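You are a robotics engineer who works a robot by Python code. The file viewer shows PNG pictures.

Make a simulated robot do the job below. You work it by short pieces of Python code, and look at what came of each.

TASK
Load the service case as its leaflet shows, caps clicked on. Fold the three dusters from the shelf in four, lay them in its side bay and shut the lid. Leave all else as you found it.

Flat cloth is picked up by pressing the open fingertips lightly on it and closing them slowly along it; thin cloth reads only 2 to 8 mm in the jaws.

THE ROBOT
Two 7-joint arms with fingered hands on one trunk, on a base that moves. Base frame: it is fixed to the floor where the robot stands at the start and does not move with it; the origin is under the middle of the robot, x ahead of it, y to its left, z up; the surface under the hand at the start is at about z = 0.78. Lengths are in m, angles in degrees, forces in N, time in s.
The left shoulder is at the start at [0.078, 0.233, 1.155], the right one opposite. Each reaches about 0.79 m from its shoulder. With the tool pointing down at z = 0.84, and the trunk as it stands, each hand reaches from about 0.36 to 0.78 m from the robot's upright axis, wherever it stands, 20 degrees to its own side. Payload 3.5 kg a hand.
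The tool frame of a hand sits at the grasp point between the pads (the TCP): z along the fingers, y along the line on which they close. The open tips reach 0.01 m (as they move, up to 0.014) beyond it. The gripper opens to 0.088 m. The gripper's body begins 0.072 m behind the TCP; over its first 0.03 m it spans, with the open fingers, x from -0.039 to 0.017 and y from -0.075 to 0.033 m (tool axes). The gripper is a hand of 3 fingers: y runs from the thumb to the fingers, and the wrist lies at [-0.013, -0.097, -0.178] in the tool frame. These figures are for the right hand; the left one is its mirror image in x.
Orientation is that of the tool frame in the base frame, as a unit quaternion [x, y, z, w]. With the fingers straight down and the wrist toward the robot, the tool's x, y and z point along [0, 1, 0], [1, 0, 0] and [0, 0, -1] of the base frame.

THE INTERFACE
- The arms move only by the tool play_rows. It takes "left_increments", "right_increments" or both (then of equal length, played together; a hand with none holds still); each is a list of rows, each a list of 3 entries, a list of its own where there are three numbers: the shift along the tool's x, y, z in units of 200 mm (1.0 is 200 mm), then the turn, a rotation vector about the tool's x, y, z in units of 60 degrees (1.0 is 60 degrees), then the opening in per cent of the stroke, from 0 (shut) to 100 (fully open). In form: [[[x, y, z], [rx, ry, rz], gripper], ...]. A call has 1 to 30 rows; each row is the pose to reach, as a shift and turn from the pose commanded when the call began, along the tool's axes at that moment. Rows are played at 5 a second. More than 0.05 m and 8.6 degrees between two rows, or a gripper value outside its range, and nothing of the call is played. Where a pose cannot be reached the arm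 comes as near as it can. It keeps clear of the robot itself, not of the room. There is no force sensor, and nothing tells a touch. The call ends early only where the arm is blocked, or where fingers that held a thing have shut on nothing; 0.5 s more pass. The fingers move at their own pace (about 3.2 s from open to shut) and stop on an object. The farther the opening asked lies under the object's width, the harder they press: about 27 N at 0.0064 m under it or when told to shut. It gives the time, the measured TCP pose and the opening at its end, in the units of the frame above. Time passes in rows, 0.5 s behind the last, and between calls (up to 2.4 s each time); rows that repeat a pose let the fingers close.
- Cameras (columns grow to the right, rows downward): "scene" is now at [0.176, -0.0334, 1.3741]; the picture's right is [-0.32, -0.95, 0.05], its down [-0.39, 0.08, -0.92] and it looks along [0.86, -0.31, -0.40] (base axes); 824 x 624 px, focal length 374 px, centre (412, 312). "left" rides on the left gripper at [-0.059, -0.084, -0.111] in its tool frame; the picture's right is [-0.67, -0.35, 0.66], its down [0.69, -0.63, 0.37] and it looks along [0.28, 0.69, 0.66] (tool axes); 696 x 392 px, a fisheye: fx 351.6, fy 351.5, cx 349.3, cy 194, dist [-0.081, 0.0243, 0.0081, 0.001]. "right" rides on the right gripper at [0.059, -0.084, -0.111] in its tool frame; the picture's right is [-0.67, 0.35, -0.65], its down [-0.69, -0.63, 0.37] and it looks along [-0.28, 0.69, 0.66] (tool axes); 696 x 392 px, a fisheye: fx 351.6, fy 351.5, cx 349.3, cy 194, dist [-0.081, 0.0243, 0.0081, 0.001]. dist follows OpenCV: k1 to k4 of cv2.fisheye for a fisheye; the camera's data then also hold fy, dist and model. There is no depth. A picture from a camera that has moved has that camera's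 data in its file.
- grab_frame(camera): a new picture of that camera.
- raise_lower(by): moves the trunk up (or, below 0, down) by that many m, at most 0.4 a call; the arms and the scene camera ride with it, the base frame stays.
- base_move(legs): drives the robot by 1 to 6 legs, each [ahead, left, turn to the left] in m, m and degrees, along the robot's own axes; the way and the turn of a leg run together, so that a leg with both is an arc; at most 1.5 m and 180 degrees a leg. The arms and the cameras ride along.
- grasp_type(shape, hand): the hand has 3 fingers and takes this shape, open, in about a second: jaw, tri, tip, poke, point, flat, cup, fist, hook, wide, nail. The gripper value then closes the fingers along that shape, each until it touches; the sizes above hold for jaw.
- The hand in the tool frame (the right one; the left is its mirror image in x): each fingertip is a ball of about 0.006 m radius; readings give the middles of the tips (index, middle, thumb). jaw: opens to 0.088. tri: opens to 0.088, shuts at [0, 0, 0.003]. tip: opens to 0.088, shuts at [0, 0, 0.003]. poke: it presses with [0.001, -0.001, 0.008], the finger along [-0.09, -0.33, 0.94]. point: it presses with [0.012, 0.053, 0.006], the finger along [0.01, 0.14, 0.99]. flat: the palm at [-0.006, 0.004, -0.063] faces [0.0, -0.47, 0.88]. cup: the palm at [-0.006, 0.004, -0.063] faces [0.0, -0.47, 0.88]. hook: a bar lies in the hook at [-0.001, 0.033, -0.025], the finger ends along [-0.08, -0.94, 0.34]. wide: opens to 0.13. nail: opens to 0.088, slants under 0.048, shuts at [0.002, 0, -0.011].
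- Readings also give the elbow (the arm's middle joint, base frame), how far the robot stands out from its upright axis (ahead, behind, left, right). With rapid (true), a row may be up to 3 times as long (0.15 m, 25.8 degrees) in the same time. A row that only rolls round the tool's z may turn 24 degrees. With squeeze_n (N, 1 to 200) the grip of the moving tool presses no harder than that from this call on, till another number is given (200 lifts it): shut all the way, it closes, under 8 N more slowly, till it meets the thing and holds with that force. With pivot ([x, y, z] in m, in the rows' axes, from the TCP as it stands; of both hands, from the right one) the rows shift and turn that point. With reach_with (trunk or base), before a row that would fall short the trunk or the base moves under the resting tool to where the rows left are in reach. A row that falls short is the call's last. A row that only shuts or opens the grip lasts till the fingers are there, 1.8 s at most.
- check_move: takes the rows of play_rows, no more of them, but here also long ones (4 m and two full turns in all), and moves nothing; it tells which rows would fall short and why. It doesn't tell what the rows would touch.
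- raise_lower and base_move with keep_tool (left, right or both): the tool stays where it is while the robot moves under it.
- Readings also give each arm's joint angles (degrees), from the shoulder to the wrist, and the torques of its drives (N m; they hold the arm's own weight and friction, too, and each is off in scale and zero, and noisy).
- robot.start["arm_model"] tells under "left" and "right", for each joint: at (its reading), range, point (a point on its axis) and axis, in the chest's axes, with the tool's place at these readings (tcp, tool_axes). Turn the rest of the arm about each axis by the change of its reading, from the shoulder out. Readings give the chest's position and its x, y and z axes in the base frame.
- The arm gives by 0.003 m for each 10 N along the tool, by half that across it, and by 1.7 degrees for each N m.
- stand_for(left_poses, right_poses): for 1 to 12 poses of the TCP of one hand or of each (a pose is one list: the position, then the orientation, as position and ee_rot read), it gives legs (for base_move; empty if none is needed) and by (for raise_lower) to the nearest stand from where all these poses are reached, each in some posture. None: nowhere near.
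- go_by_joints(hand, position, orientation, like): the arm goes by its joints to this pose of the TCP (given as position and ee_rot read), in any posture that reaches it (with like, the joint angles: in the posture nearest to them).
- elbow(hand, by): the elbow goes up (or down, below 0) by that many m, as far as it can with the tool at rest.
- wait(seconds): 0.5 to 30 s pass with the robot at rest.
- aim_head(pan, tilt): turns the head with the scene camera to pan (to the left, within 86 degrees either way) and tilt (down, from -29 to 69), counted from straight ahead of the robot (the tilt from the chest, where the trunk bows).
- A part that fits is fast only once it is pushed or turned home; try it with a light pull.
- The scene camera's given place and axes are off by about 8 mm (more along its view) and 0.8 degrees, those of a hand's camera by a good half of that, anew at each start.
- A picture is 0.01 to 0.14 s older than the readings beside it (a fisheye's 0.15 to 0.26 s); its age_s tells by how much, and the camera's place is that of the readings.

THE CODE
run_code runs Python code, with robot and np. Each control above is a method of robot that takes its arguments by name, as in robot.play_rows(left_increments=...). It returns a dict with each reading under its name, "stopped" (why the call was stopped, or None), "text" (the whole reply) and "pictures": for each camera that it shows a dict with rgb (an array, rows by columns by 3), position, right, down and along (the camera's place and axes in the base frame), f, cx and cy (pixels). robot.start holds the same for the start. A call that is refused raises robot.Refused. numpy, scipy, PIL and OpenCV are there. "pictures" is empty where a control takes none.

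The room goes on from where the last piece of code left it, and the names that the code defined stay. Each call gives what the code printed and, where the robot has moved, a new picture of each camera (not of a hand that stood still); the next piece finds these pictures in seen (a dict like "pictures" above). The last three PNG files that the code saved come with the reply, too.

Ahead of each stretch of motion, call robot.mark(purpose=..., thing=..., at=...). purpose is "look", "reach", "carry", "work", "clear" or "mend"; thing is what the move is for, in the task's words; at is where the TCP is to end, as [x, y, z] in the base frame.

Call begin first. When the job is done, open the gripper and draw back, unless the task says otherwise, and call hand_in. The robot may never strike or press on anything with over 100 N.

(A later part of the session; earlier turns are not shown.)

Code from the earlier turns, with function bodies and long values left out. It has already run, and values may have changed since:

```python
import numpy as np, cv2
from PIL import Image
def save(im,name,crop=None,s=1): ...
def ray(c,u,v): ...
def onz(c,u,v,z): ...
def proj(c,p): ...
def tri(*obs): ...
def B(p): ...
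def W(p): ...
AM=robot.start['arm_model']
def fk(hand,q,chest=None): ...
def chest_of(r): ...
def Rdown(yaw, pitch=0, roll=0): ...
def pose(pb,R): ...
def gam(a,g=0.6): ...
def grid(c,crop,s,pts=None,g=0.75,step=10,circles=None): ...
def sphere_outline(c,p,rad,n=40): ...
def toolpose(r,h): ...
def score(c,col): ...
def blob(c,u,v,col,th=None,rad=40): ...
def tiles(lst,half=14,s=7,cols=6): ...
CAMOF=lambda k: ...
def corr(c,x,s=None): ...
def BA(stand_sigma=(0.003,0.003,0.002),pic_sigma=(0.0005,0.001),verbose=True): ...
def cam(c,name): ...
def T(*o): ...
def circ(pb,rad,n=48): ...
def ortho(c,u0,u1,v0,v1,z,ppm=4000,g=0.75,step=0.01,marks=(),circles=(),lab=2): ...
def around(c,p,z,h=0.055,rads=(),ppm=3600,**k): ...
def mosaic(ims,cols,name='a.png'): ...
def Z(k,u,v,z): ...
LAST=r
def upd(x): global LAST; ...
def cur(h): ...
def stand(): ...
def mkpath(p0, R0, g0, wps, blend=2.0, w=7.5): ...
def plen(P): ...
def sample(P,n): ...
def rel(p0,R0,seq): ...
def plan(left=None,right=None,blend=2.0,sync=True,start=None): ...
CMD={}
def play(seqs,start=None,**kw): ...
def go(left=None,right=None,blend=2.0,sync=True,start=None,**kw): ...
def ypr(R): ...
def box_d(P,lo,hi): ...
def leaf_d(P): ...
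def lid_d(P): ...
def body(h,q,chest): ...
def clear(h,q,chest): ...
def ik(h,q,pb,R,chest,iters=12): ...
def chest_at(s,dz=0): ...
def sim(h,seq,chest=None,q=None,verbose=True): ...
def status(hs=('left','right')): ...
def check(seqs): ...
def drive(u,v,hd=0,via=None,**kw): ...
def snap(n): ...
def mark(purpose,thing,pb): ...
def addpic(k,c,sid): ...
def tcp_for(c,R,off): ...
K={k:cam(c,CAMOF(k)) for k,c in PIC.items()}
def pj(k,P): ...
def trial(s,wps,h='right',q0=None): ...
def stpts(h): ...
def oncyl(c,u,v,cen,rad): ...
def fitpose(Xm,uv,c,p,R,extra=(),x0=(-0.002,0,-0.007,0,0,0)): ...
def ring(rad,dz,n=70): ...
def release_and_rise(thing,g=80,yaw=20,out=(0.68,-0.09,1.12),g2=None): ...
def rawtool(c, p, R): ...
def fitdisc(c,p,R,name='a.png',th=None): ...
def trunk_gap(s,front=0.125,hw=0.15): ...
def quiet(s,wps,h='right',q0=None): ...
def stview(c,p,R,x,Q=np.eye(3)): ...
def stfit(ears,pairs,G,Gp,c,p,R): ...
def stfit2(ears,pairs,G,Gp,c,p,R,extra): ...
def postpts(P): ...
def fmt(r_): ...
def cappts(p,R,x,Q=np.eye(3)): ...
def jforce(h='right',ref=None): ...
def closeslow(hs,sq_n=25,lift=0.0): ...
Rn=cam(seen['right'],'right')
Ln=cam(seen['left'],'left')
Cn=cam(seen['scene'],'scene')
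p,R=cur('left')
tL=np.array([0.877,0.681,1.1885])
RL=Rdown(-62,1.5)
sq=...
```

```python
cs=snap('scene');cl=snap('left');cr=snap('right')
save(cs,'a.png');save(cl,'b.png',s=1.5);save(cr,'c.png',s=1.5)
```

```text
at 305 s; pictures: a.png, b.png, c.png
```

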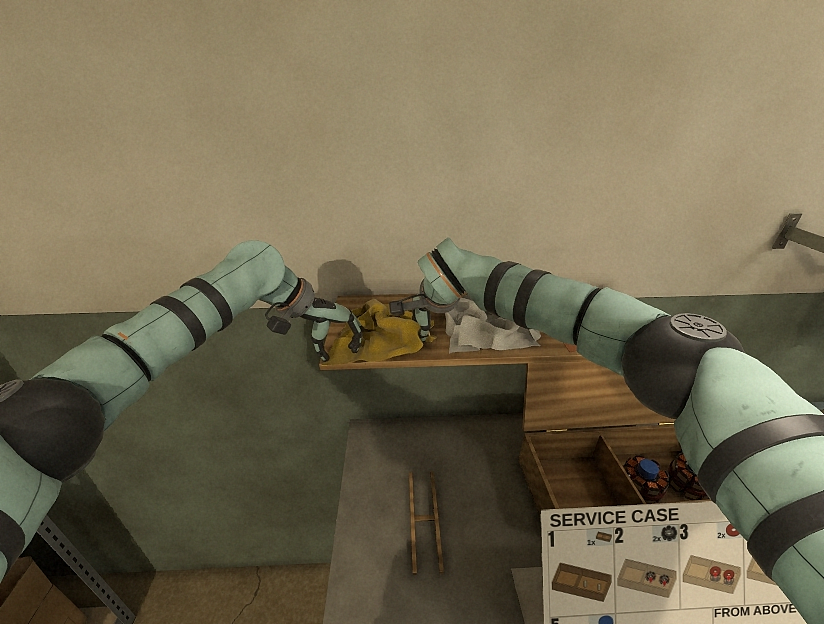

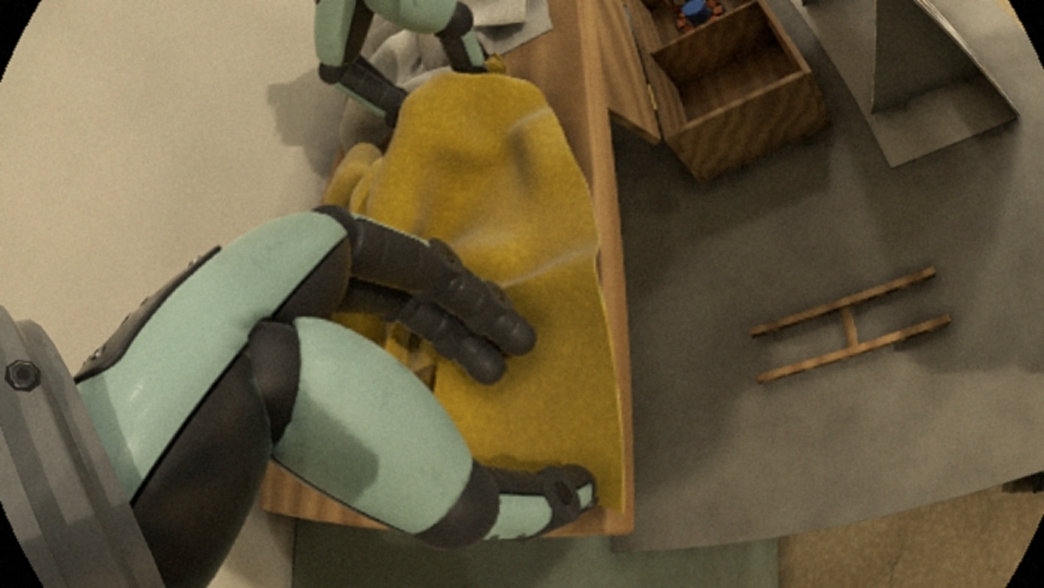

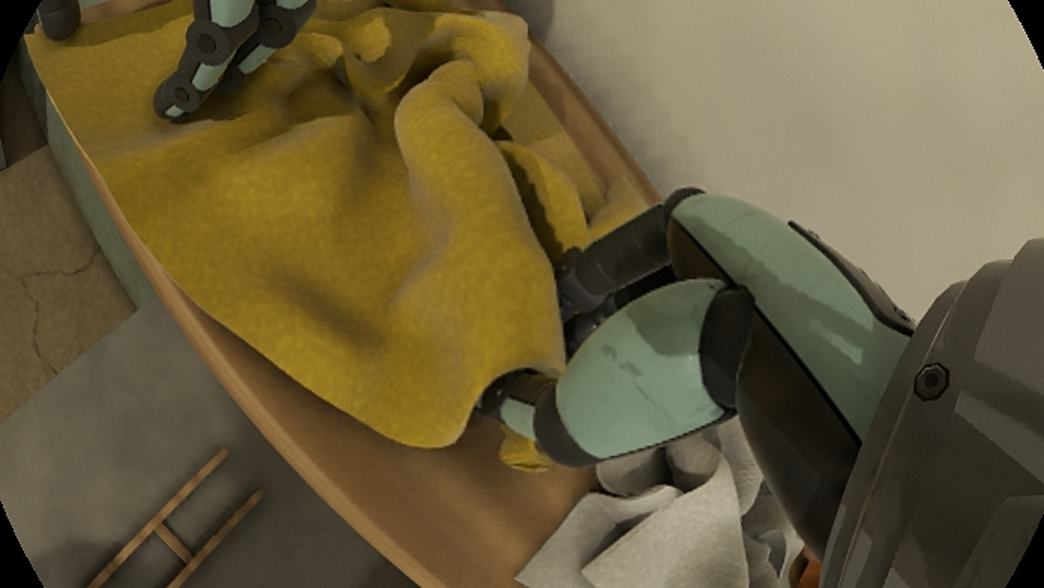

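```python
mark('reach','yellow duster',cur('left')[0])
x=closeslow(['left'])
print(x.get('stopped'));status()
```

```text
None
t 308.3 stand [ 0.2501  0.5918 -0.1   ] travel [-0.423, 0.031] out [0.7, 0.24, 0.37, 0.33]
left [0.8767 0.6813 1.1899] ypr [-62.    1.5  -0.2] gap 0.0 elbow [0.5755 0.8917 1.34  ] q [78.8, 32.1, -55.4, 48.6, 118.8, -76.5, -14.6]
   tips [[-0.0059, -0.0002, 0.0028], [0.0102, 0.0002, 0.0019], [0.0008, 0.0051, 0.0012]] {'leaf': 0.426, 'lid': 0.451, 'shelf': 0.066, 'table': 0.467, 'case': 0.55}
right [0.9096 0.5306 1.1914] ypr [8.  0.5 0.2] gap 0.004 elbow [0.5804 0.331  1.376 ] q [88.8, 27.7, -75.9, 53.3, -129.4, 68.7, -157.1]
   tips [[0.0059, 0.0092, 0.0031], [-0.0099, 0.0082, 0.0029], [0.0013, -0.0028, 0.0017]] {'leaf': 0.275, 'lid': 0.288, 'shelf': 0.068, 'table': 0.469, 'case': 0.43}
at 308 s; pictures: scene, left
```

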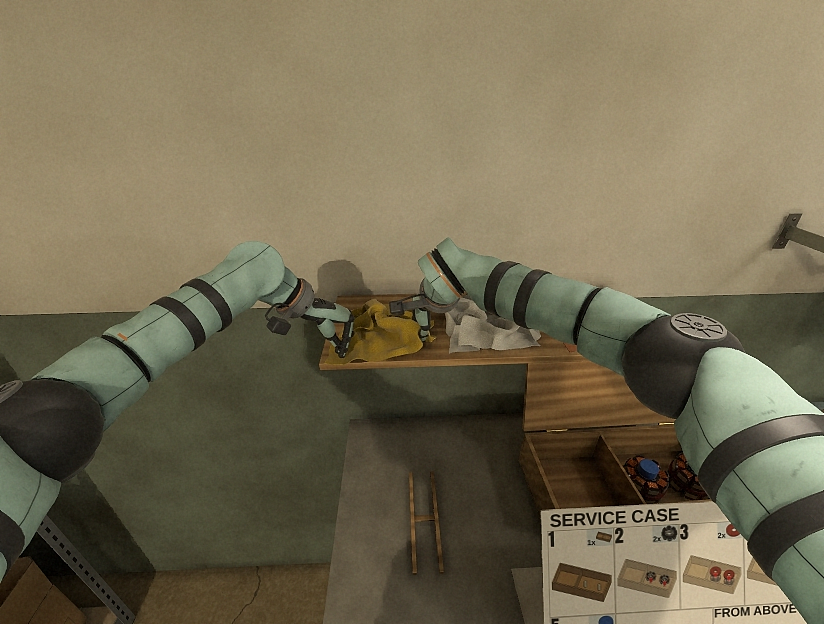

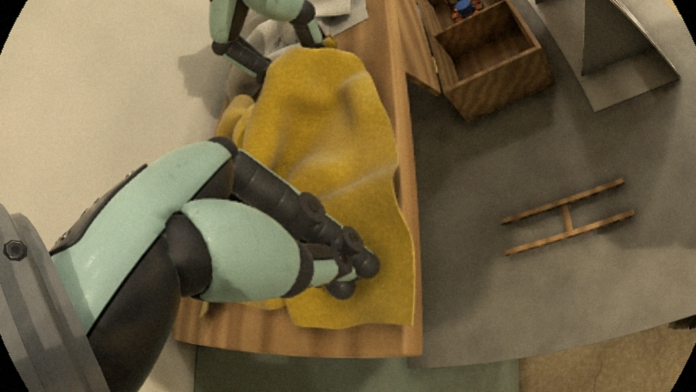

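```python
cl=snap('left');cs=snap('scene');cr=snap('right')
a=ortho(cl,0.82,0.98,0.56,0.74,1.182,ppm=4000)
b=ortho(cs,0.82,0.98,0.56,0.74,1.182,ppm=4000)
c=ortho(cr,0.82,0.98,0.46,0.74,1.182,ppm=3000)
mosaic([a,b],2,'a.png');Image.fromarray(c).save('b.png')
```

```text
at 311 s; pictures: a.png, b.png
```

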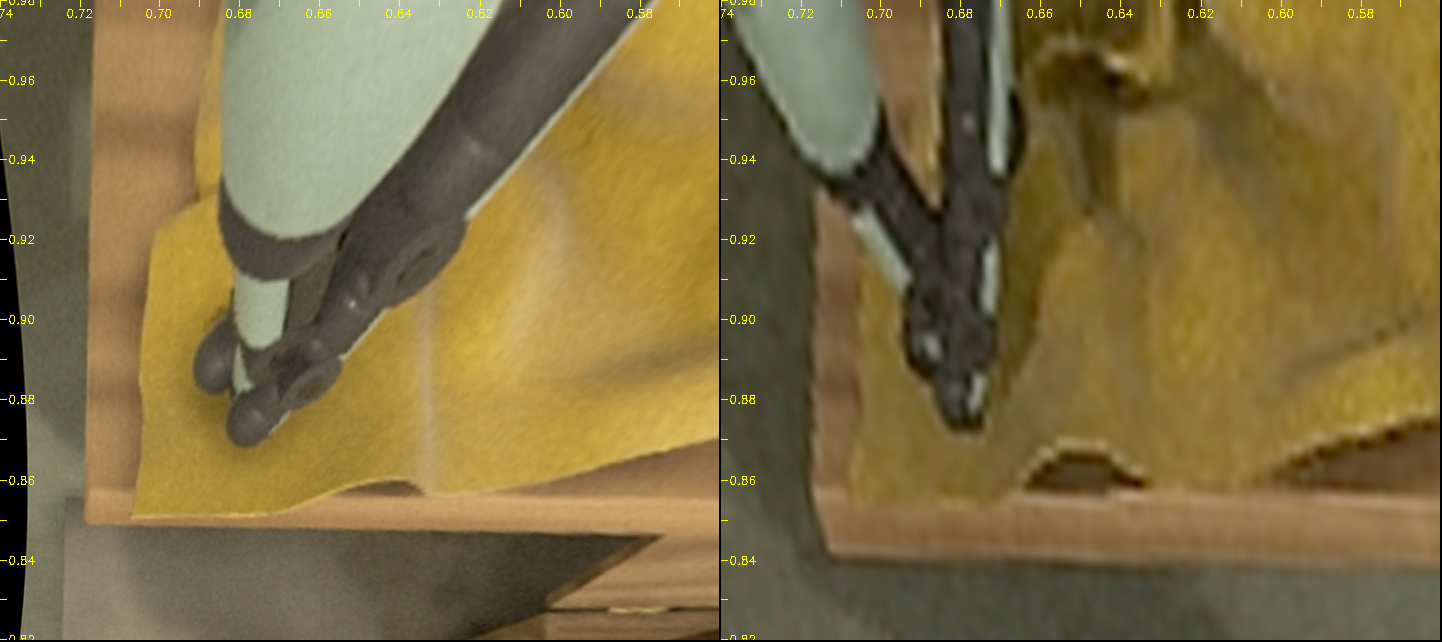

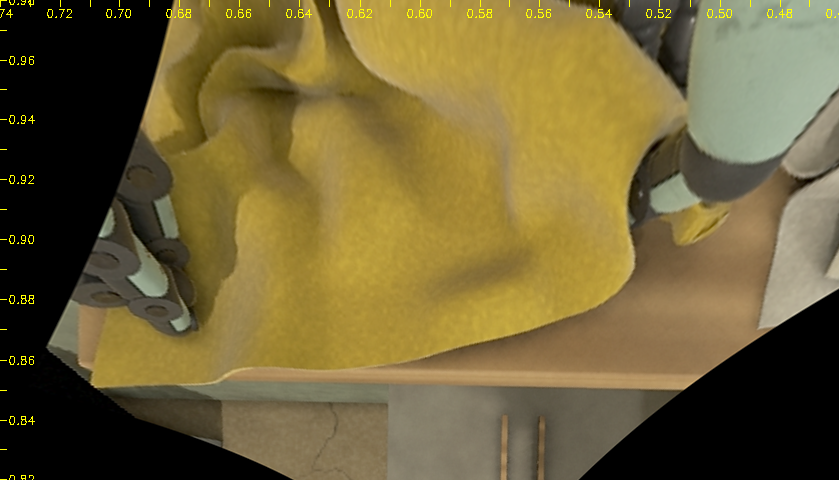

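```python
pl=CMD['left'][0].copy();Rl=CMD['left'][1];pr=CMD['right'][0].copy()
for pit in (35,45,55):
  for yw in (0,-10):
    sq=plan(left=[(pl+[-0.017,0,0],None,0,0.008),(pl+[-0.02,0,0.02],None,10,0.015),((0.81,0.688,1.20),Rdown(yw,pit),60,0.03),((0.85,0.688,1.186),None,60,0.02)],start={'left':CMD['left']})
    print(pit,yw,end=' ');sim('left',sq['left'])
print(robot.start['arm_model']['left'].keys() if isinstance(robot.start['arm_model']['left'],dict) else robot.start['arm_model']['left'])
print([j['range'] for j in robot.start['arm_model']['left']['joints']] if 'joints' in robot.start['arm_model']['left'] else robot.start['arm_model']['left'])
```

```text
35 0 left n 17 err 0.0002 {'leaf': 0.292, 'lid': 0.447, 'shelf': 0.06, 'table': 0.424, 'case': 0.465} q [ 60.  39. -60. 101.  27. -84. 102.] elbow [0.5365 0.9554 1.2604] ext 0.419
35 -10 left n 16 err 0.0002 {'leaf': 0.31, 'lid': 0.449, 'shelf': 0.057, 'table': 0.424, 'case': 0.483} q [ 56.  42. -55. 102.  25. -69.  88.] elbow [0.5223 0.975  1.2514] ext 0.416
45 0 left n 18 err 0.0002 {'leaf': 0.278, 'lid': 0.445, 'shelf': 0.059, 'table': 0.4, 'case': 0.449} q [ 50.  35. -53. 101.   7. -80.  99.] elbow [0.5142 0.9484 1.2089] ext 0.417
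45 -10 left n 17 err 0.0001 {'leaf': 0.298, 'lid': 0.449, 'shelf': 0.056, 'table': 0.4, 'case': 0.468} q [ 45.  37. -46. 102.   6. -62.  85.] elbow [0.4965 0.9652 1.1963] ext 0.413
55 0 left n 19 err 0.0001 {'leaf': 0.266, 'lid': 0.44, 'shelf': 0.057, 'table': 0.359, 'case': 0.433} q [ 41.  28. -46. 100. -15. -70.  95.] elbow [0.4845 0.9313 1.1596] ext 0.423
55 -10 left n 18 err 0.0002 {'leaf': 0.287, 'lid': 0.449, 'shelf': 0.055, 'table': 0.353, 'case': 0.452} q [ 35.  28. -37. 101. -15. -50.  79.] elbow [0.4617 0.9379 1.1408] ext 0.419
dict_keys(['at', 'range', 'point', 'axis', 'slides', 'tcp', 'tool_axes'])
{'at': [110.02, 71.32, -60.52, 130.06, 124.26, -115.01, 122.25], 'range': [[-66.0, 170.0], [-23.0, 147.0], [-147.0, 147.0], [2.0, 144.0], [-164.0, 164.0], [-164.0, 164.0], [-172.0, 172.0]], 'point': [[0.0366, 0.1733, 0.0008], [0.0552, 0.2328, 0.0264], [0.1048, 0.2974, 0.0654], [0.2349, 0.428, 0.1717], [0.2583, 0.3401, 0.2022], [0.2629, 0.1473, 0.2259], [0.3025, 0.1472, 0.1878]], 'axis': [[0.0008, -0.9554, -0.2953], [-0.345, -0.2774, 0.8967], [-0.5493, -0.715, -0.4325], [0.6749, -0.0743, -0.7342], [-0.0237, 0.9922, -0.1222], [-0.8687, 0.461, -0.1811], [-0.72, 0.001, 0.694]], 'slides': [False, False, False, False, False, False, False], 'tcp': [0.3866, 0.1343, 0.0656], 'tool_axes': [[-0.0007, 1.0, -0.0021], [0.9876, 0.001, 0.1573], [0.1573, -0.002, -0.9875]]}
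at 311 s; pictures: none, as the robot has not moved
```

```python
mark('mend','yellow duster',(0.815,0.688,1.195))
st={h:CMD[h] for h in ('left','right')}
sq=plan(left=[(pl+[-0.018,0,0],None,0,0.006),(pl+[-0.019,0,0.004],None,0,0.004),(pl+[-0.02,0,0.022],None,5,0.012),((0.815,0.688,1.198),Rdown(-5,42),60,0.03)],
        right=[(pr+[-0.03,0,0.008],None,0,0.008)],start=st,sync=False,blend=1.0)
x=play(sq,start=st);print(x.get('stopped'));status()
```

```text
None
t 314.6 stand [ 0.2501  0.5918 -0.1   ] travel [-0.423, 0.031] out [0.67, 0.24, 0.45, 0.36]
left [0.8141 0.6888 1.1982] ypr [-5.  41.9  0.1] gap 0.0526 elbow [0.4982 0.9691 1.204 ] q [46.4, 38.1, -48.1, 112.5, 14.4, -81.5, 91.7]
   tips [[-0.0051, 0.0312, 0.0029], [0.0088, 0.0312, 0.0036], [-0.0001, -0.0333, 0.003]] {'leaf': 0.296, 'lid': 0.486, 'shelf': 0.099, 'table': 0.416, 'case': 0.477}
right [0.8793 0.5307 1.1971] ypr [8.  0.3 0.2] gap 0.0037 elbow [0.576  0.3015 1.387 ] q [89.1, 33.7, -77.5, 66.9, -132.5, 71.8, -149.5]
   tips [[0.0059, 0.0092, 0.0031], [-0.0085, 0.0049, 0.0007], [0.0009, -0.001, 0.0005]] {'leaf': 0.284, 'lid': 0.304, 'shelf': 0.073, 'table': 0.474, 'case': 0.436}
at 315 s; pictures: scene, right, left
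```

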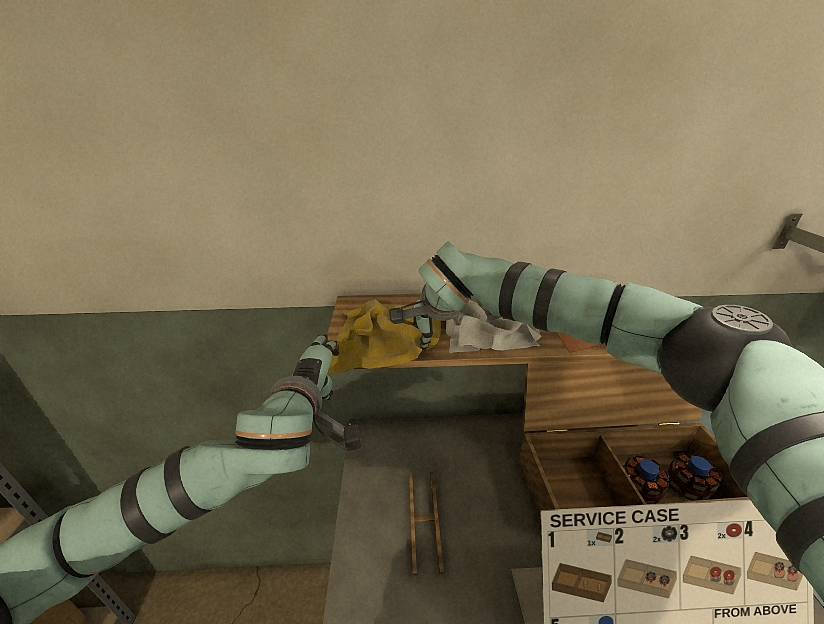

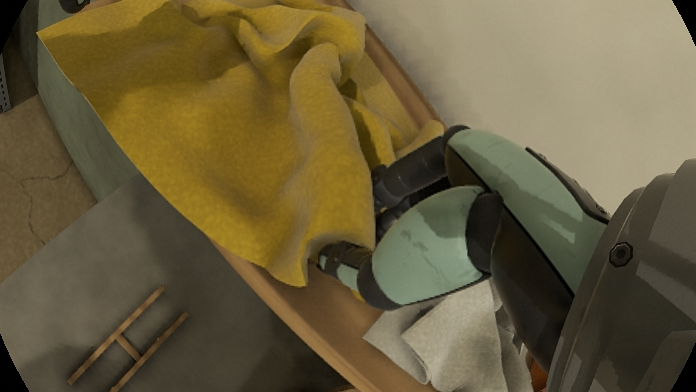

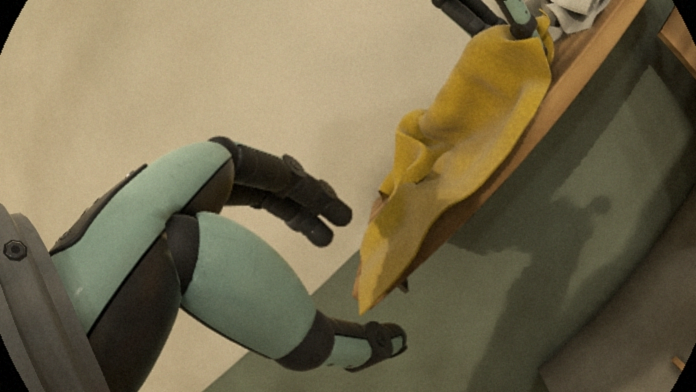

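```python
addpic('Ly1',seen['left'],'y1');addpic('Ry1',seen['right'],'y1');addpic('Cy1',seen['scene'],'y1')
print(T(('Ly1',361,314),('Ry1',38,33)))
a=grid(K['Ly1'],(320,220,440,340),5);b=grid(K['Ry1'],(0,0,140,120),5);c=grid(K['Cy1'],(300,320,420,400),6)
mosaic([a,b],2,'a.png');Image.fromarray(c).save('b.png')
```

```text
(array([0.8364, 0.7125, 1.1741]), array([0.0001, 0.0001]))
at 315 s; pictures: a.png, b.png
```

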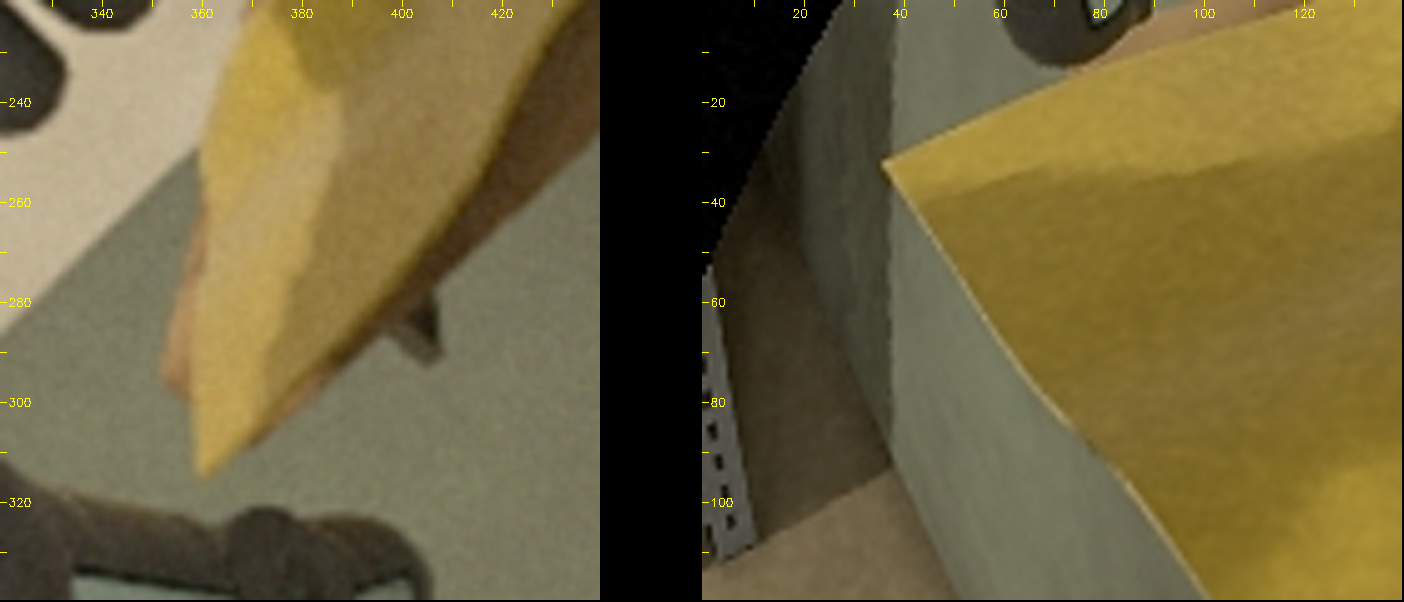

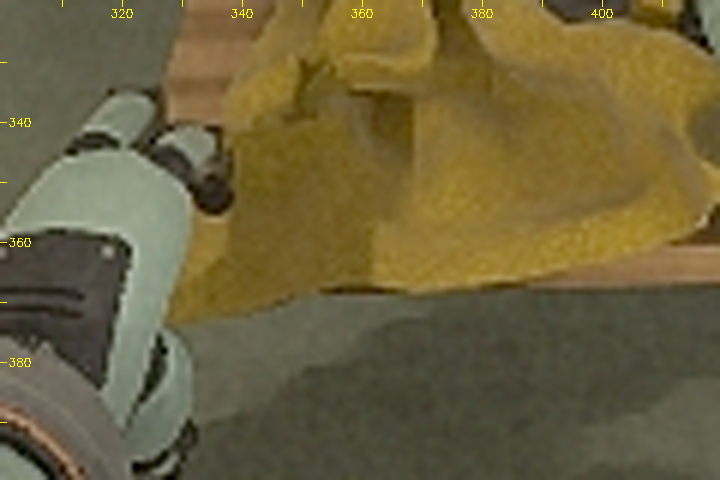

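```python
mark('reach','yellow duster',(0.863,0.693,1.20))
st={'left':CMD['left']}
sq=plan(left=[((0.84,0.693,1.185),None,60,0.012),((0.858,0.693,1.185),None,58,0.01),((0.859,0.693,1.187),None,38,0.01,3),((0.858,0.693,1.195),None,24,0.01,2),((0.864,0.693,1.202),None,16,0.01,2),((0.864,0.693,1.202),None,0,0.01,2),(None,None,0,0.01,2)],start=st,blend=1.0)
x=play(sq,start=st,squeeze_n=25);print(x.get('stopped'));status(['left'])
```

```text
None
t 319.7 stand [ 0.2501  0.5918 -0.1   ] travel [-0.423, 0.031] out [0.67, 0.24, 0.44, 0.36]
left [0.8634 0.693  1.2021] ypr [-5.2 42.   0.3] gap 0.0 elbow [0.5171 0.9597 1.225 ] q [51.8, 37.7, -49.2, 101.2, 14.2, -72.3, 89.6]
   tips [[-0.0061, 0.0007, 0.003], [0.009, -0.0009, 0.0037], [0.001, -0.0046, 0.0037]] {'leaf': 0.308, 'lid': 0.46, 'shelf': 0.063, 'table': 0.426, 'case': 0.479}
at 320 s; pictures: scene, left
```

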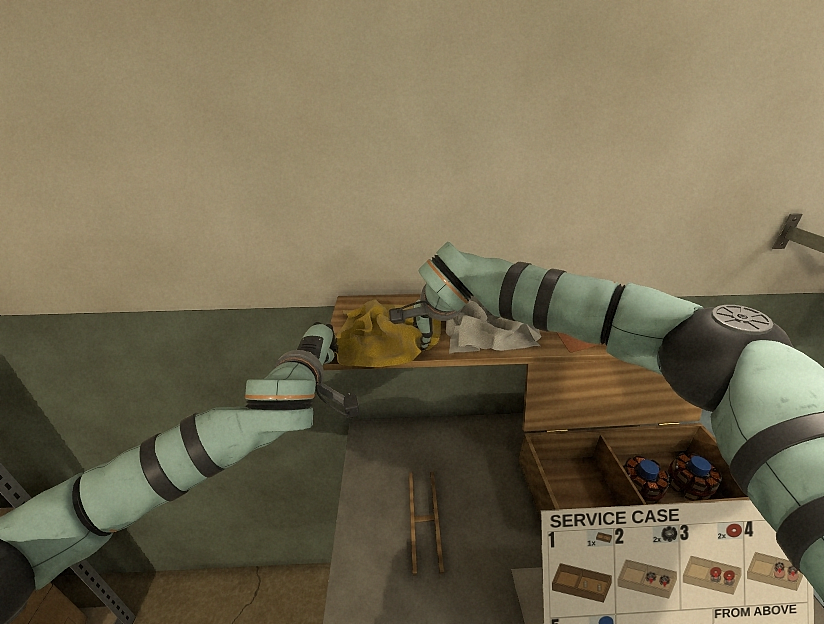

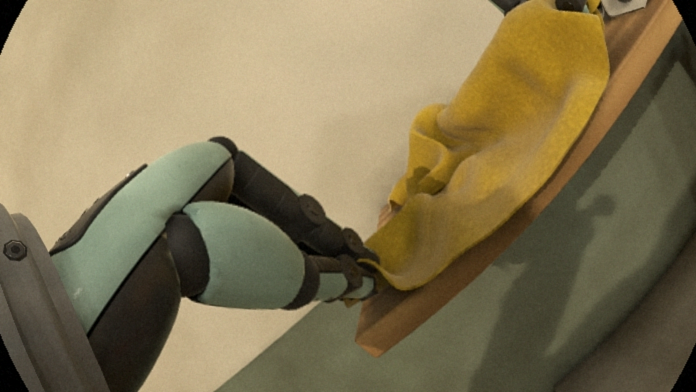

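```python
def simp(h,ch,q0,wps):
    q=np.array(q0,float);p0,R0_,_,_=fk(h,q,ch);P=mkpath(B(p0),R0_,0,wps);mn={};em=0;rg=np.array(AM[h]['range']);mg=np.full(7,999.);ex=0;dqm=0
    for p,R,g in sample(P,plen(P)):
        qn,e=ik(h,q,p,R,ch,8);em=max(em,e);dqm=max(dqm,np.abs(qn-q).max());q=qn;mg=np.minimum(mg,np.minimum(q-rg[:,0],rg[:,1]-q))
        pts=fk(h,q,ch)[2];ex=max(ex,np.linalg.norm(pts[5]-pts[1]))
        for k,v in clear(h,q,ch).items(): mn[k]=min(mn.get(k,9),v)
    return q,'err %.4f ext %.3f dq %.0f margin J%d %.0f '%(em,ex,dqm,mg.argmin()+1,mg.min())+' '.join('%s %.3f'%kv for kv in mn.items())+' q '+str(np.round(q).astype(int))+' elb '+str(np.round(B(pts[3]),2))
ch0=chest_of(LAST)
for bu in (-0.05,-0.12):
 for dz in (-0.21,-0.30):
  print('base',bu,dz)
  for h,v,yw in (('left',0.735,-5),('right',0.50,5)):
    p=cur(h)[0]
    q,s=simp(h,ch0,LAST[h+'_joint angles'],[(p+[-0.03,0,0.06],None,0,0.02),((0.36-bu+0.25,v-0.03,1.27),Rdown(yw,30),0,0.03)]);print(h,'lift',s)
    ch=chest_at((bu,0.62,0),dz)
    q,s=simp(h,ch,q,[((0.36,v,0.99),None,0,0.03),((0.50,v,0.92),None,0,0.03),((0.62,v,0.88),None,0,0.03),((0.53,v,0.90),None,0,0.03),((0.40,v,0.81),Rdown(yw,45),0,0.03)]);print(h,'fold',s)
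```

```text
base -0.05 -0.21
left lift err 0.0013 ext 0.414 dq 11 margin J4 0 leaf 0.311 lid 0.462 shelf 0.068 table 0.405 case 0.483 q [  45   33  -32  144   62 -140  106] elb [0.5  0.95 1.19]
left fold err 0.0006 ext 0.491 dq 9 margin J4 0 leaf 0.302 lid 0.583 shelf 0.343 table 0.079 case 0.460 q [ 22  39 -64 112 -27 -75 112] elb [0.09 1.02 0.91]
right lift err 0.0857 ext 0.519 dq 13 margin J4 0 leaf 0.254 lid 0.308 shelf 0.078 table 0.479 case 0.440 q [ 125   61 -119  144 -164   90  -80] elb [0.48 0.22 1.55]
right fold err 0.1942 ext 0.503 dq 19 margin J2 0 leaf 0.094 lid 0.417 shelf 0.329 table 0.109 case 0.260 q [ 114  -23 -147  115 -164  101   -1] elb [0.19 0.61 1.17]
base -0.05 -0.3
left lift err 0.0013 ext 0.414 dq 11 margin J4 0 leaf 0.311 lid 0.462 shelf 0.068 table 0.405 case 0.483 q [  45   33  -32  144   62 -140  106] elb [0.5  0.95 1.19]
left fold err 0.0000 ext 0.468 dq 10 margin J4 0 leaf 0.302 lid 0.584 shelf 0.344 table 0.079 case 0.461 q [ 23  40 -54 126 -11 -81  98] elb [0.1  1.03 0.83]
right lift err 0.0857 ext 0.519 dq 13 margin J4 0 leaf 0.254 lid 0.308 shelf 0.078 table 0.479 case 0.440 q [ 125   61 -119  144 -164   90  -80] elb [0.48 0.22 1.55]
right fold err 0.1546 ext 0.485 dq 27 margin J2 0 leaf 0.094 lid 0.416 shelf 0.329 table 0.096 case 0.260 q [ 132  -23 -147  128 -164   94    9] elb [0.16 0.63 1.14]
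base -0.12 -0.21
left lift err 0.0001 ext 0.414 dq 9 margin J4 14 leaf 0.310 lid 0.462 shelf 0.068 table 0.430 case 0.483 q [  50   40  -35  130   53 -116   96] elb [0.51 0.98 1.23]
left fold err 0.0002 ext 0.555 dq 12 margin J4 14 leaf 0.302 lid 0.584 shelf 0.343 table 0.079 case 0.461 q [ 25  33 -56  99 -27 -62 106] elb [0.04 1.   0.91]
right lift err 0.0742 ext 0.519 dq 13 margin J5 0 leaf 0.247 lid 0.308 shelf 0.078 table 0.479 case 0.440 q [ 108   64 -103  133 -164   83  -94] elb [0.5  0.19 1.49]
right fold err 0.2380 ext 0.567 dq 26 margin J3 0 leaf 0.086 lid 0.410 shelf 0.326 table 0.101 case 0.253 q [ 113  -20 -147  108 -164   90   -3] elb [0.13 0.6  1.17]
base -0.12 -0.3
left lift err 0.0001 ext 0.414 dq 9 margin J4 14 leaf 0.310 lid 0.462 shelf 0.068 table 0.430 case 0.483 q [  50   40  -35  130   53 -116   96] elb [0.51 0.98 1.23]
left fold err 0.0001 ext 0.534 dq 10 margin J4 14 leaf 0.302 lid 0.584 shelf 0.344 table 0.079 case 0.461 q [ 29  37 -50 113  -9 -71  94] elb [0.06 1.01 0.84]
right lift err 0.0742 ext 0.519 dq 13 margin J5 0 leaf 0.247 lid 0.308 shelf 0.078 table 0.479 case 0.440 q [ 108   64 -103  133 -164   83  -94] elb [0.5  0.19 1.49]
right fold err 0.2043 ext 0.551 dq 26 margin J3 0 leaf 0.086 lid 0.411 shelf 0.327 table 0.084 case 0.254 q [ 128  -19 -147  119 -164   86    4] elb [0.11 0.61 1.14]
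at 320 s; pictures: none, as the robot has not moved
```

```python
print(AM['right']['at'],AM['right']['range'])
def nullwalk(h,q,ch,sgn,n=60,step=3.):
    q=np.array(q,float);p,R,_,_=fk(h,q,ch);pb=B(p);rg=np.array(AM[h]['range']);out=[];prev=None
    for i in range(n):
        tcp,Rt,pts,ax=fk(h,q,ch);J=np.vstack([np.cross(ax,tcp-pts).T,0.3*ax.T]);nv=np.linalg.svd(J)[2][-1]
        if prev is None:
            dz=fk(h,q+nv*0.5,ch)[2][3][2]-pts[3][2];nv*=np.sign(dz)*sgn
        elif nv@prev<0: nv=-nv
        prev=nv;qn,e=ik(h,q+nv*step,pb,R,ch)
        if e>1e-3 or min((qn-rg[:,0]).min(),(rg[:,1]-qn).min())<0.5: break
        q=qn;out.append((q.copy(),B(fk(h,q,ch)[2][3])))
    return out
o=nullwalk('right',LAST['right_joint angles'],ch0,-1)
for q,e in o[::5]: print(np.round(q),np.round(e,3))
p=cur('right')[0]
sq=plan(right=[(p+[-0.03,0,0.06],None,0,0.02),((0.73,0.49,1.27),Rdown(5,30),0,0.03)]);check(sq)
```

```text
[107.66, 84.92, -63.44, 131.63, -125.51, 103.83, -139.03] [[-66.0, 170.0], [-23.0, 147.0], [-147.0, 147.0], [2.0, 144.0], [-164.0, 164.0], [-164.0, 164.0], [-172.0, 172.0]]
[  88.   33.  -76.   67. -134.   73. -150.] [0.577 0.302 1.382]
[  84.   32.  -67.   67. -142.   79. -155.] [0.577 0.302 1.36 ]
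[  79.   30.  -58.   67. -151.   84. -160.] [0.576 0.306 1.338]
[  75.   27.  -50.   67. -159.   89. -166.] [0.575 0.313 1.317]
right hand would fall short: row 9, 10 (row 9: joint 5 at its end (1 is at the shoulder); short by 0.007 m and 2.0 degrees; another posture of the arm reaches the last pose; with reach_with the robot looks for a place from which the rows are in reach)
right fingertips at the last pose, as now bent (base frame): [[0.781, 0.427, 1.272], [0.776, 0.412, 1.272], [0.771, 0.422, 1.27]]
at 320 s; pictures: scene
```

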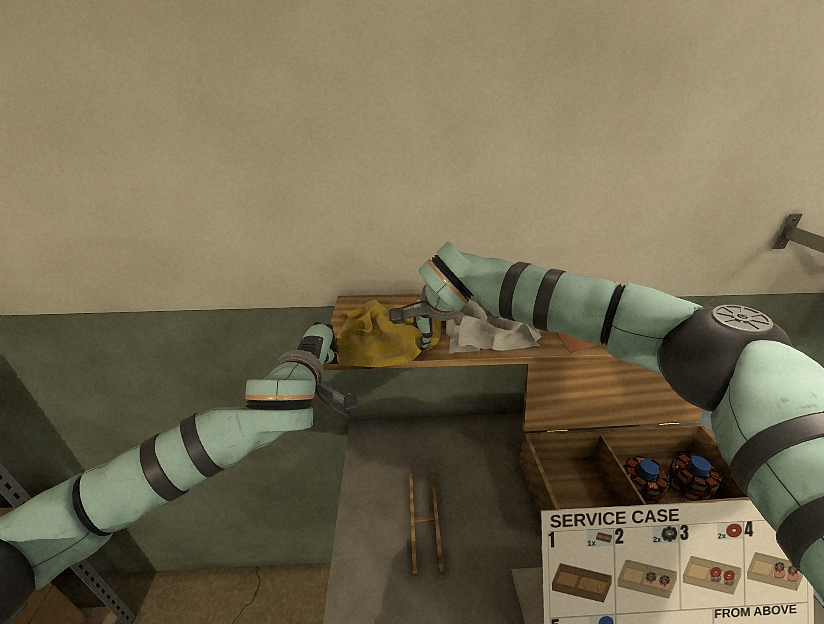

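```python
mir=lambda q:np.array(q)*[1,1,1,1,-1,-1,-1]
t,R,pts,ax=fk('left',mir(LAST['right_joint angles']),ch0);print(B(t),np.round(ypr(R),1),B(pts[3]))
t,R,pts,ax=fk('right',mir(LAST['left_joint angles']),ch0);print(B(t),np.round(ypr(R),1),B(pts[3]))
for h in ('left','right'):
    t,R,pts,ax=fk(h,LAST[h+'_joint angles'],ch0);print(h,'axes in tool',np.round(ax[4:]@R,2),'pts',np.round((pts[3:]-t)@R,3))
def sols(h,pb,R,ch,n=60,seed=0):
    rng=np.random.default_rng(seed);rg=np.array(AM[h]['range']);out=[]
    for i in range(n):
        q,e=ik(h,rng.uniform(rg[:,0],rg[:,1]),pb,R,ch,60)
        if e<1e-3: out.append(q)
    return sorted(out,key=lambda q:(q[5]>0,q[4]))
for q in sols('right',(0.73,0.49,1.27),Rdown(5,30),ch0,80): print(np.round(q),np.round(B(fk('right',q,ch0)[2][3]),2))
```

```text
[0.8056 0.5496 1.2222] [ 67.5 -66.2 -19.7] [0.5791 0.8826 1.3863]
[0.5995 0.6023 1.3992] [ 145.6  -16.3 -158.7] [0.514  0.2248 1.2247]
left axes in tool [[ 0.82 -0.53 -0.2 ]
 [-0.01 -0.99  0.12]
 [ 0.   -0.6  -0.8 ]] pts [[ 0.236 -0.259 -0.259]
 [ 0.173 -0.201 -0.216]
 [ 0.013 -0.097 -0.178]
 [ 0.013 -0.064 -0.134]]
right axes in tool [[ 0.68  0.74  0.05]
 [ 0.75 -0.05  0.66]
 [ 0.    0.6   0.8 ]] pts [[-0.185 -0.327 -0.19 ]
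 [-0.144 -0.24  -0.188]
 [-0.013 -0.097 -0.178]
 [-0.013 -0.064 -0.134]]
[  33.  -23.   -1.  128.   14. -109.   26.] [0.42 0.49 1.13]
[  33.  -23.   -1.  128.   14. -109.   26.] [0.42 0.49 1.13]
[  33.  -23.   -1.  128.   14. -109.   26.] [0.42 0.49 1.13]
[  33.  -23.   -1.  128.   14. -109.   26.] [0.42 0.49 1.13]
[  33.  -23.   -1.  128.   14. -109.   26.] [0.42 0.49 1.13]
[  33.  -21.   -2.  128.   15. -110.   28.] [0.42 0.48 1.12]
[  33.  -20.   -2.  128.   16. -111.   29.] [0.42 0.48 1.12]
[  33.  -20.   -2.  128.   16. -111.   29.] [0.42 0.47 1.12]
[  33.  -17.   -4.  128.   18. -112.   33.] [0.43 0.46 1.12]
[  33.  -15.   -5.  128.   19. -113.   35.] [0.43 0.45 1.12]
[  34.   -7.   -8.  128.   25. -116.   45.] [0.45 0.42 1.11]
[  35.   -4.  -10.  128.   28. -118.   49.] [0.45 0.4  1.12]
[  35.   -1.  -11.  128.   29. -118.   52.] [0.46 0.39 1.12]
[  36.   -0.  -12.  128.   30. -119.   54.] [0.46 0.38 1.12]
[  38.   10.  -17.  129.   37. -121.   66.] [0.48 0.33 1.13]
[  38.   11.  -18.  129.   38. -121.   67.] [0.48 0.33 1.13]
[ 136.   46. -135.  130.   46.  -68.  158.] [0.48 0.29 1.59]
[  45.   27.  -27.  129.   48. -120.   85.] [0.5  0.26 1.18]
[ 124.   55. -121.  130.   50.  -77.  146.] [0.5  0.24 1.55]
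[ 123.   55. -119.  130.   51.  -77.  145.] [0.5  0.24 1.55]
[ 122.   55. -119.  130.   51.  -78.  145.] [0.5  0.24 1.55]
[  50.   36.  -35.  129.   52. -117.   94.] [0.51 0.22 1.22]
[ 116.   58. -112.  131.   52.  -81.  141.] [0.5  0.22 1.52]
[ 113.   59. -108.  131.   53.  -83.  139.] [0.51 0.22 1.51]
[  57.   44.  -43.  130.   55. -113.  103.] [0.52 0.2  1.26]
[ 91.  61. -83. 131.  56. -94. 127.] [0.52 0.18 1.43]
[ 33. -23.  -1. 128. 123. 109. 135.] [0.42 0.49 1.13]
[ 34.  -9.  -8. 128. 127. 116. 146.] [0.45 0.42 1.12]
[ 34.  -7.  -9. 128. 128. 117. 148.] [0.45 0.41 1.12]
[ 36.  -0. -12. 128. 130. 119. 153.] [0.46 0.38 1.12]
[ 37.   7. -16. 129. 134. 120. 161.] [0.47 0.35 1.13]
[ 38.   8. -16. 129. 134. 120. 161.] [0.47 0.34 1.13]
[ 38.  10. -17. 129. 135. 121. 163.] [0.48 0.34 1.13]
[ 41.  18. -22. 129. 140. 121. 172.] [0.49 0.3  1.15]
[  47.   31.  -30.  129.  149.  119. -172.] [0.51 0.25 1.2 ]
[  57.   45.  -43.  130.  161.  113. -151.] [0.52 0.2  1.27]
at 320 s; pictures: none, as the robot has not moved
```

```python
pl=cur('left')[0];pr=cur('right')[0]
sq=plan(left=[(pl+[-0.015,0.005,0.06],None,0,0.015),((0.77,0.725,1.32),Rdown(-5,30),0,0.02)],right=[(pr+[-0.02,0.003,0.065],None,0,0.015),((0.77,0.535,1.32),Rdown(8,0),0,0.02)])
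sim('left',sq['left']);sim('right',sq['right']);check(sq)
```

```text
left n 12 err 0.0002 {'leaf': 0.309, 'lid': 0.459, 'shelf': 0.062, 'table': 0.427, 'case': 0.48} q [  59.   47.  -34.  122.   60. -108.   91.] elbow [0.5245 0.9924 1.2855] ext 0.336
right n 12 err 0.0001 {'leaf': 0.285, 'lid': 0.304, 'shelf': 0.075, 'table': 0.476, 'case': 0.437} q [ 102.   48.  -76.   94. -130.   90. -143.] elbow [0.5451 0.2544 1.472 ] ext 0.441
every row is in reach
left fingertips at the last pose, as now bent (base frame): [[0.834, 0.646, 1.318], [0.835, 0.661, 1.316], [0.831, 0.654, 1.315]]
right fingertips at the last pose, as now bent (base frame): [[0.824, 0.468, 1.317], [0.821, 0.453, 1.319], [0.814, 0.463, 1.32]]
at 320 s; pictures: scene
```

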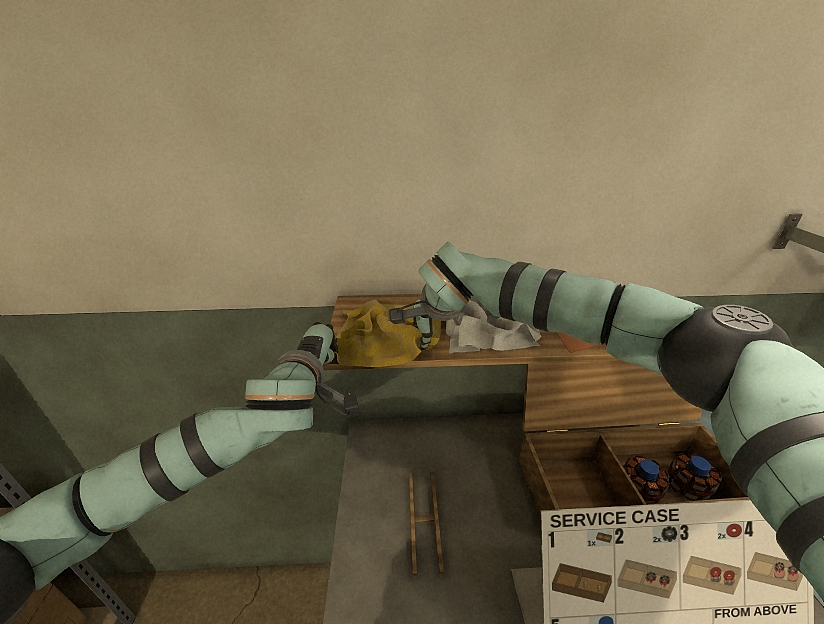

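```python
mark('carry','yellow duster',(0.77,0.63,1.32))
x=play(sq);print(x.get('stopped'));status()
```

```text
None
t 323.2 stand [ 0.2501  0.5918 -0.1   ] travel [-0.423, 0.031] out [0.56, 0.24, 0.48, 0.4]
left [0.7703 0.7255 1.32  ] ypr [-4.9 29.6 -0.2] gap 0.0 elbow [0.5229 0.9955 1.292 ] q [60.1, 47.7, -34.6, 122.3, 61.2, -107.5, 92.5]
   tips [[-0.0056, 0.0014, 0.0028], [0.009, -0.0009, 0.0037], [0.001, -0.0046, 0.0037]] {'leaf': 0.423, 'lid': 0.586, 'shelf': 0.218, 'table': 0.513, 'case': 0.617}
right [0.7696 0.534  1.3208] ypr [8.  0.  0.3] gap 0.0037 elbow [0.5425 0.2512 1.474 ] q [102.3, 48.5, -75.4, 95.3, -130.0, 90.1, -142.5]
   tips [[0.0059, 0.0092, 0.0031], [-0.0085, 0.0049, 0.0007], [0.0009, -0.001, 0.0005]] {'leaf': 0.369, 'lid': 0.439, 'shelf': 0.219, 'table': 0.546, 'case': 0.548}
at 323 s; pictures: scene, right, left
```

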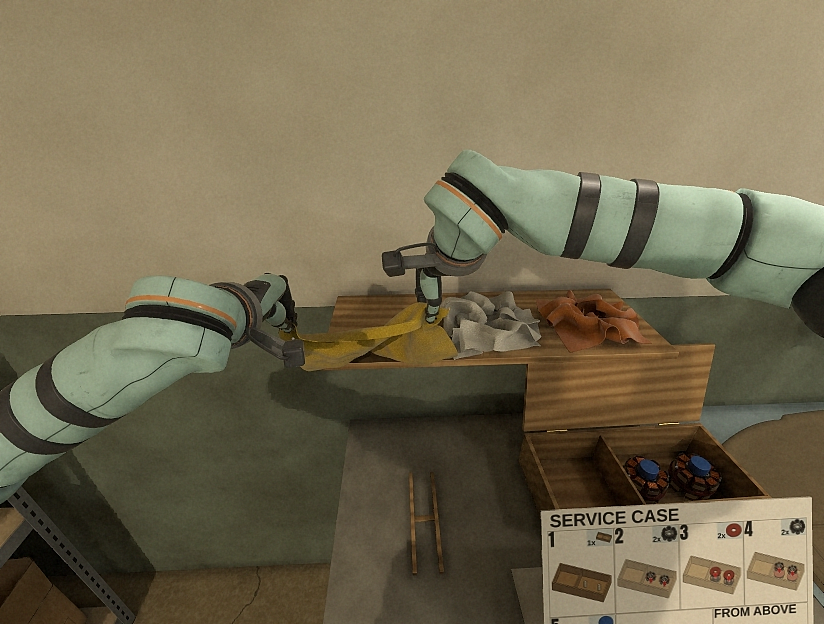

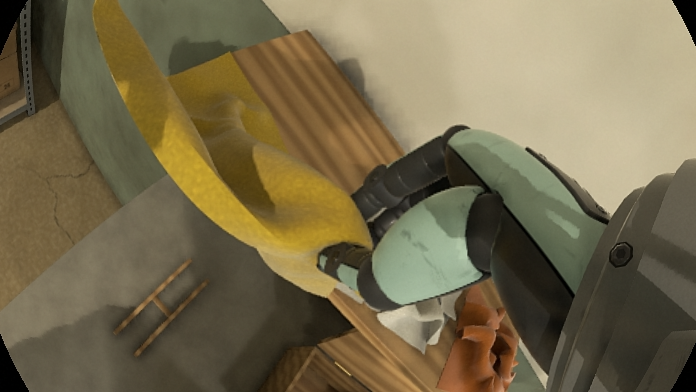

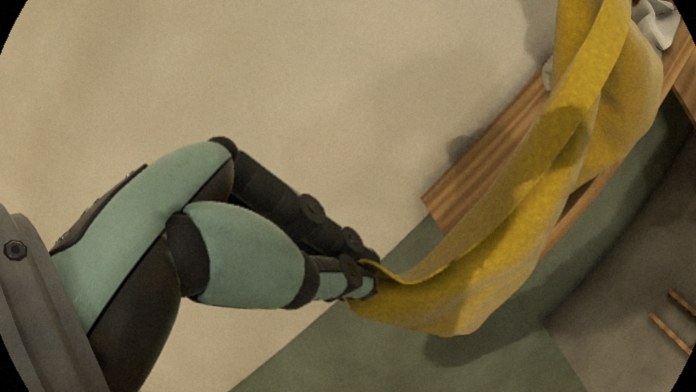

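```python
addpic('Ly2',seen['left'],'y2');addpic('Ry2',seen['right'],'y2');addpic('Cy2',seen['scene'],'y2')
Image.fromarray(grid(K['Cy2'],(260,270,480,390),6)).save('a.png')
Image.fromarray(grid(K['Ry2'],(70,0,420,330),3)).save('b.png')
Image.fromarray(grid(K['Ly2'],(330,0,696,350),3)).save('c.png')
```

```text
at 323 s; pictures: a.png, b.png, c.png
```

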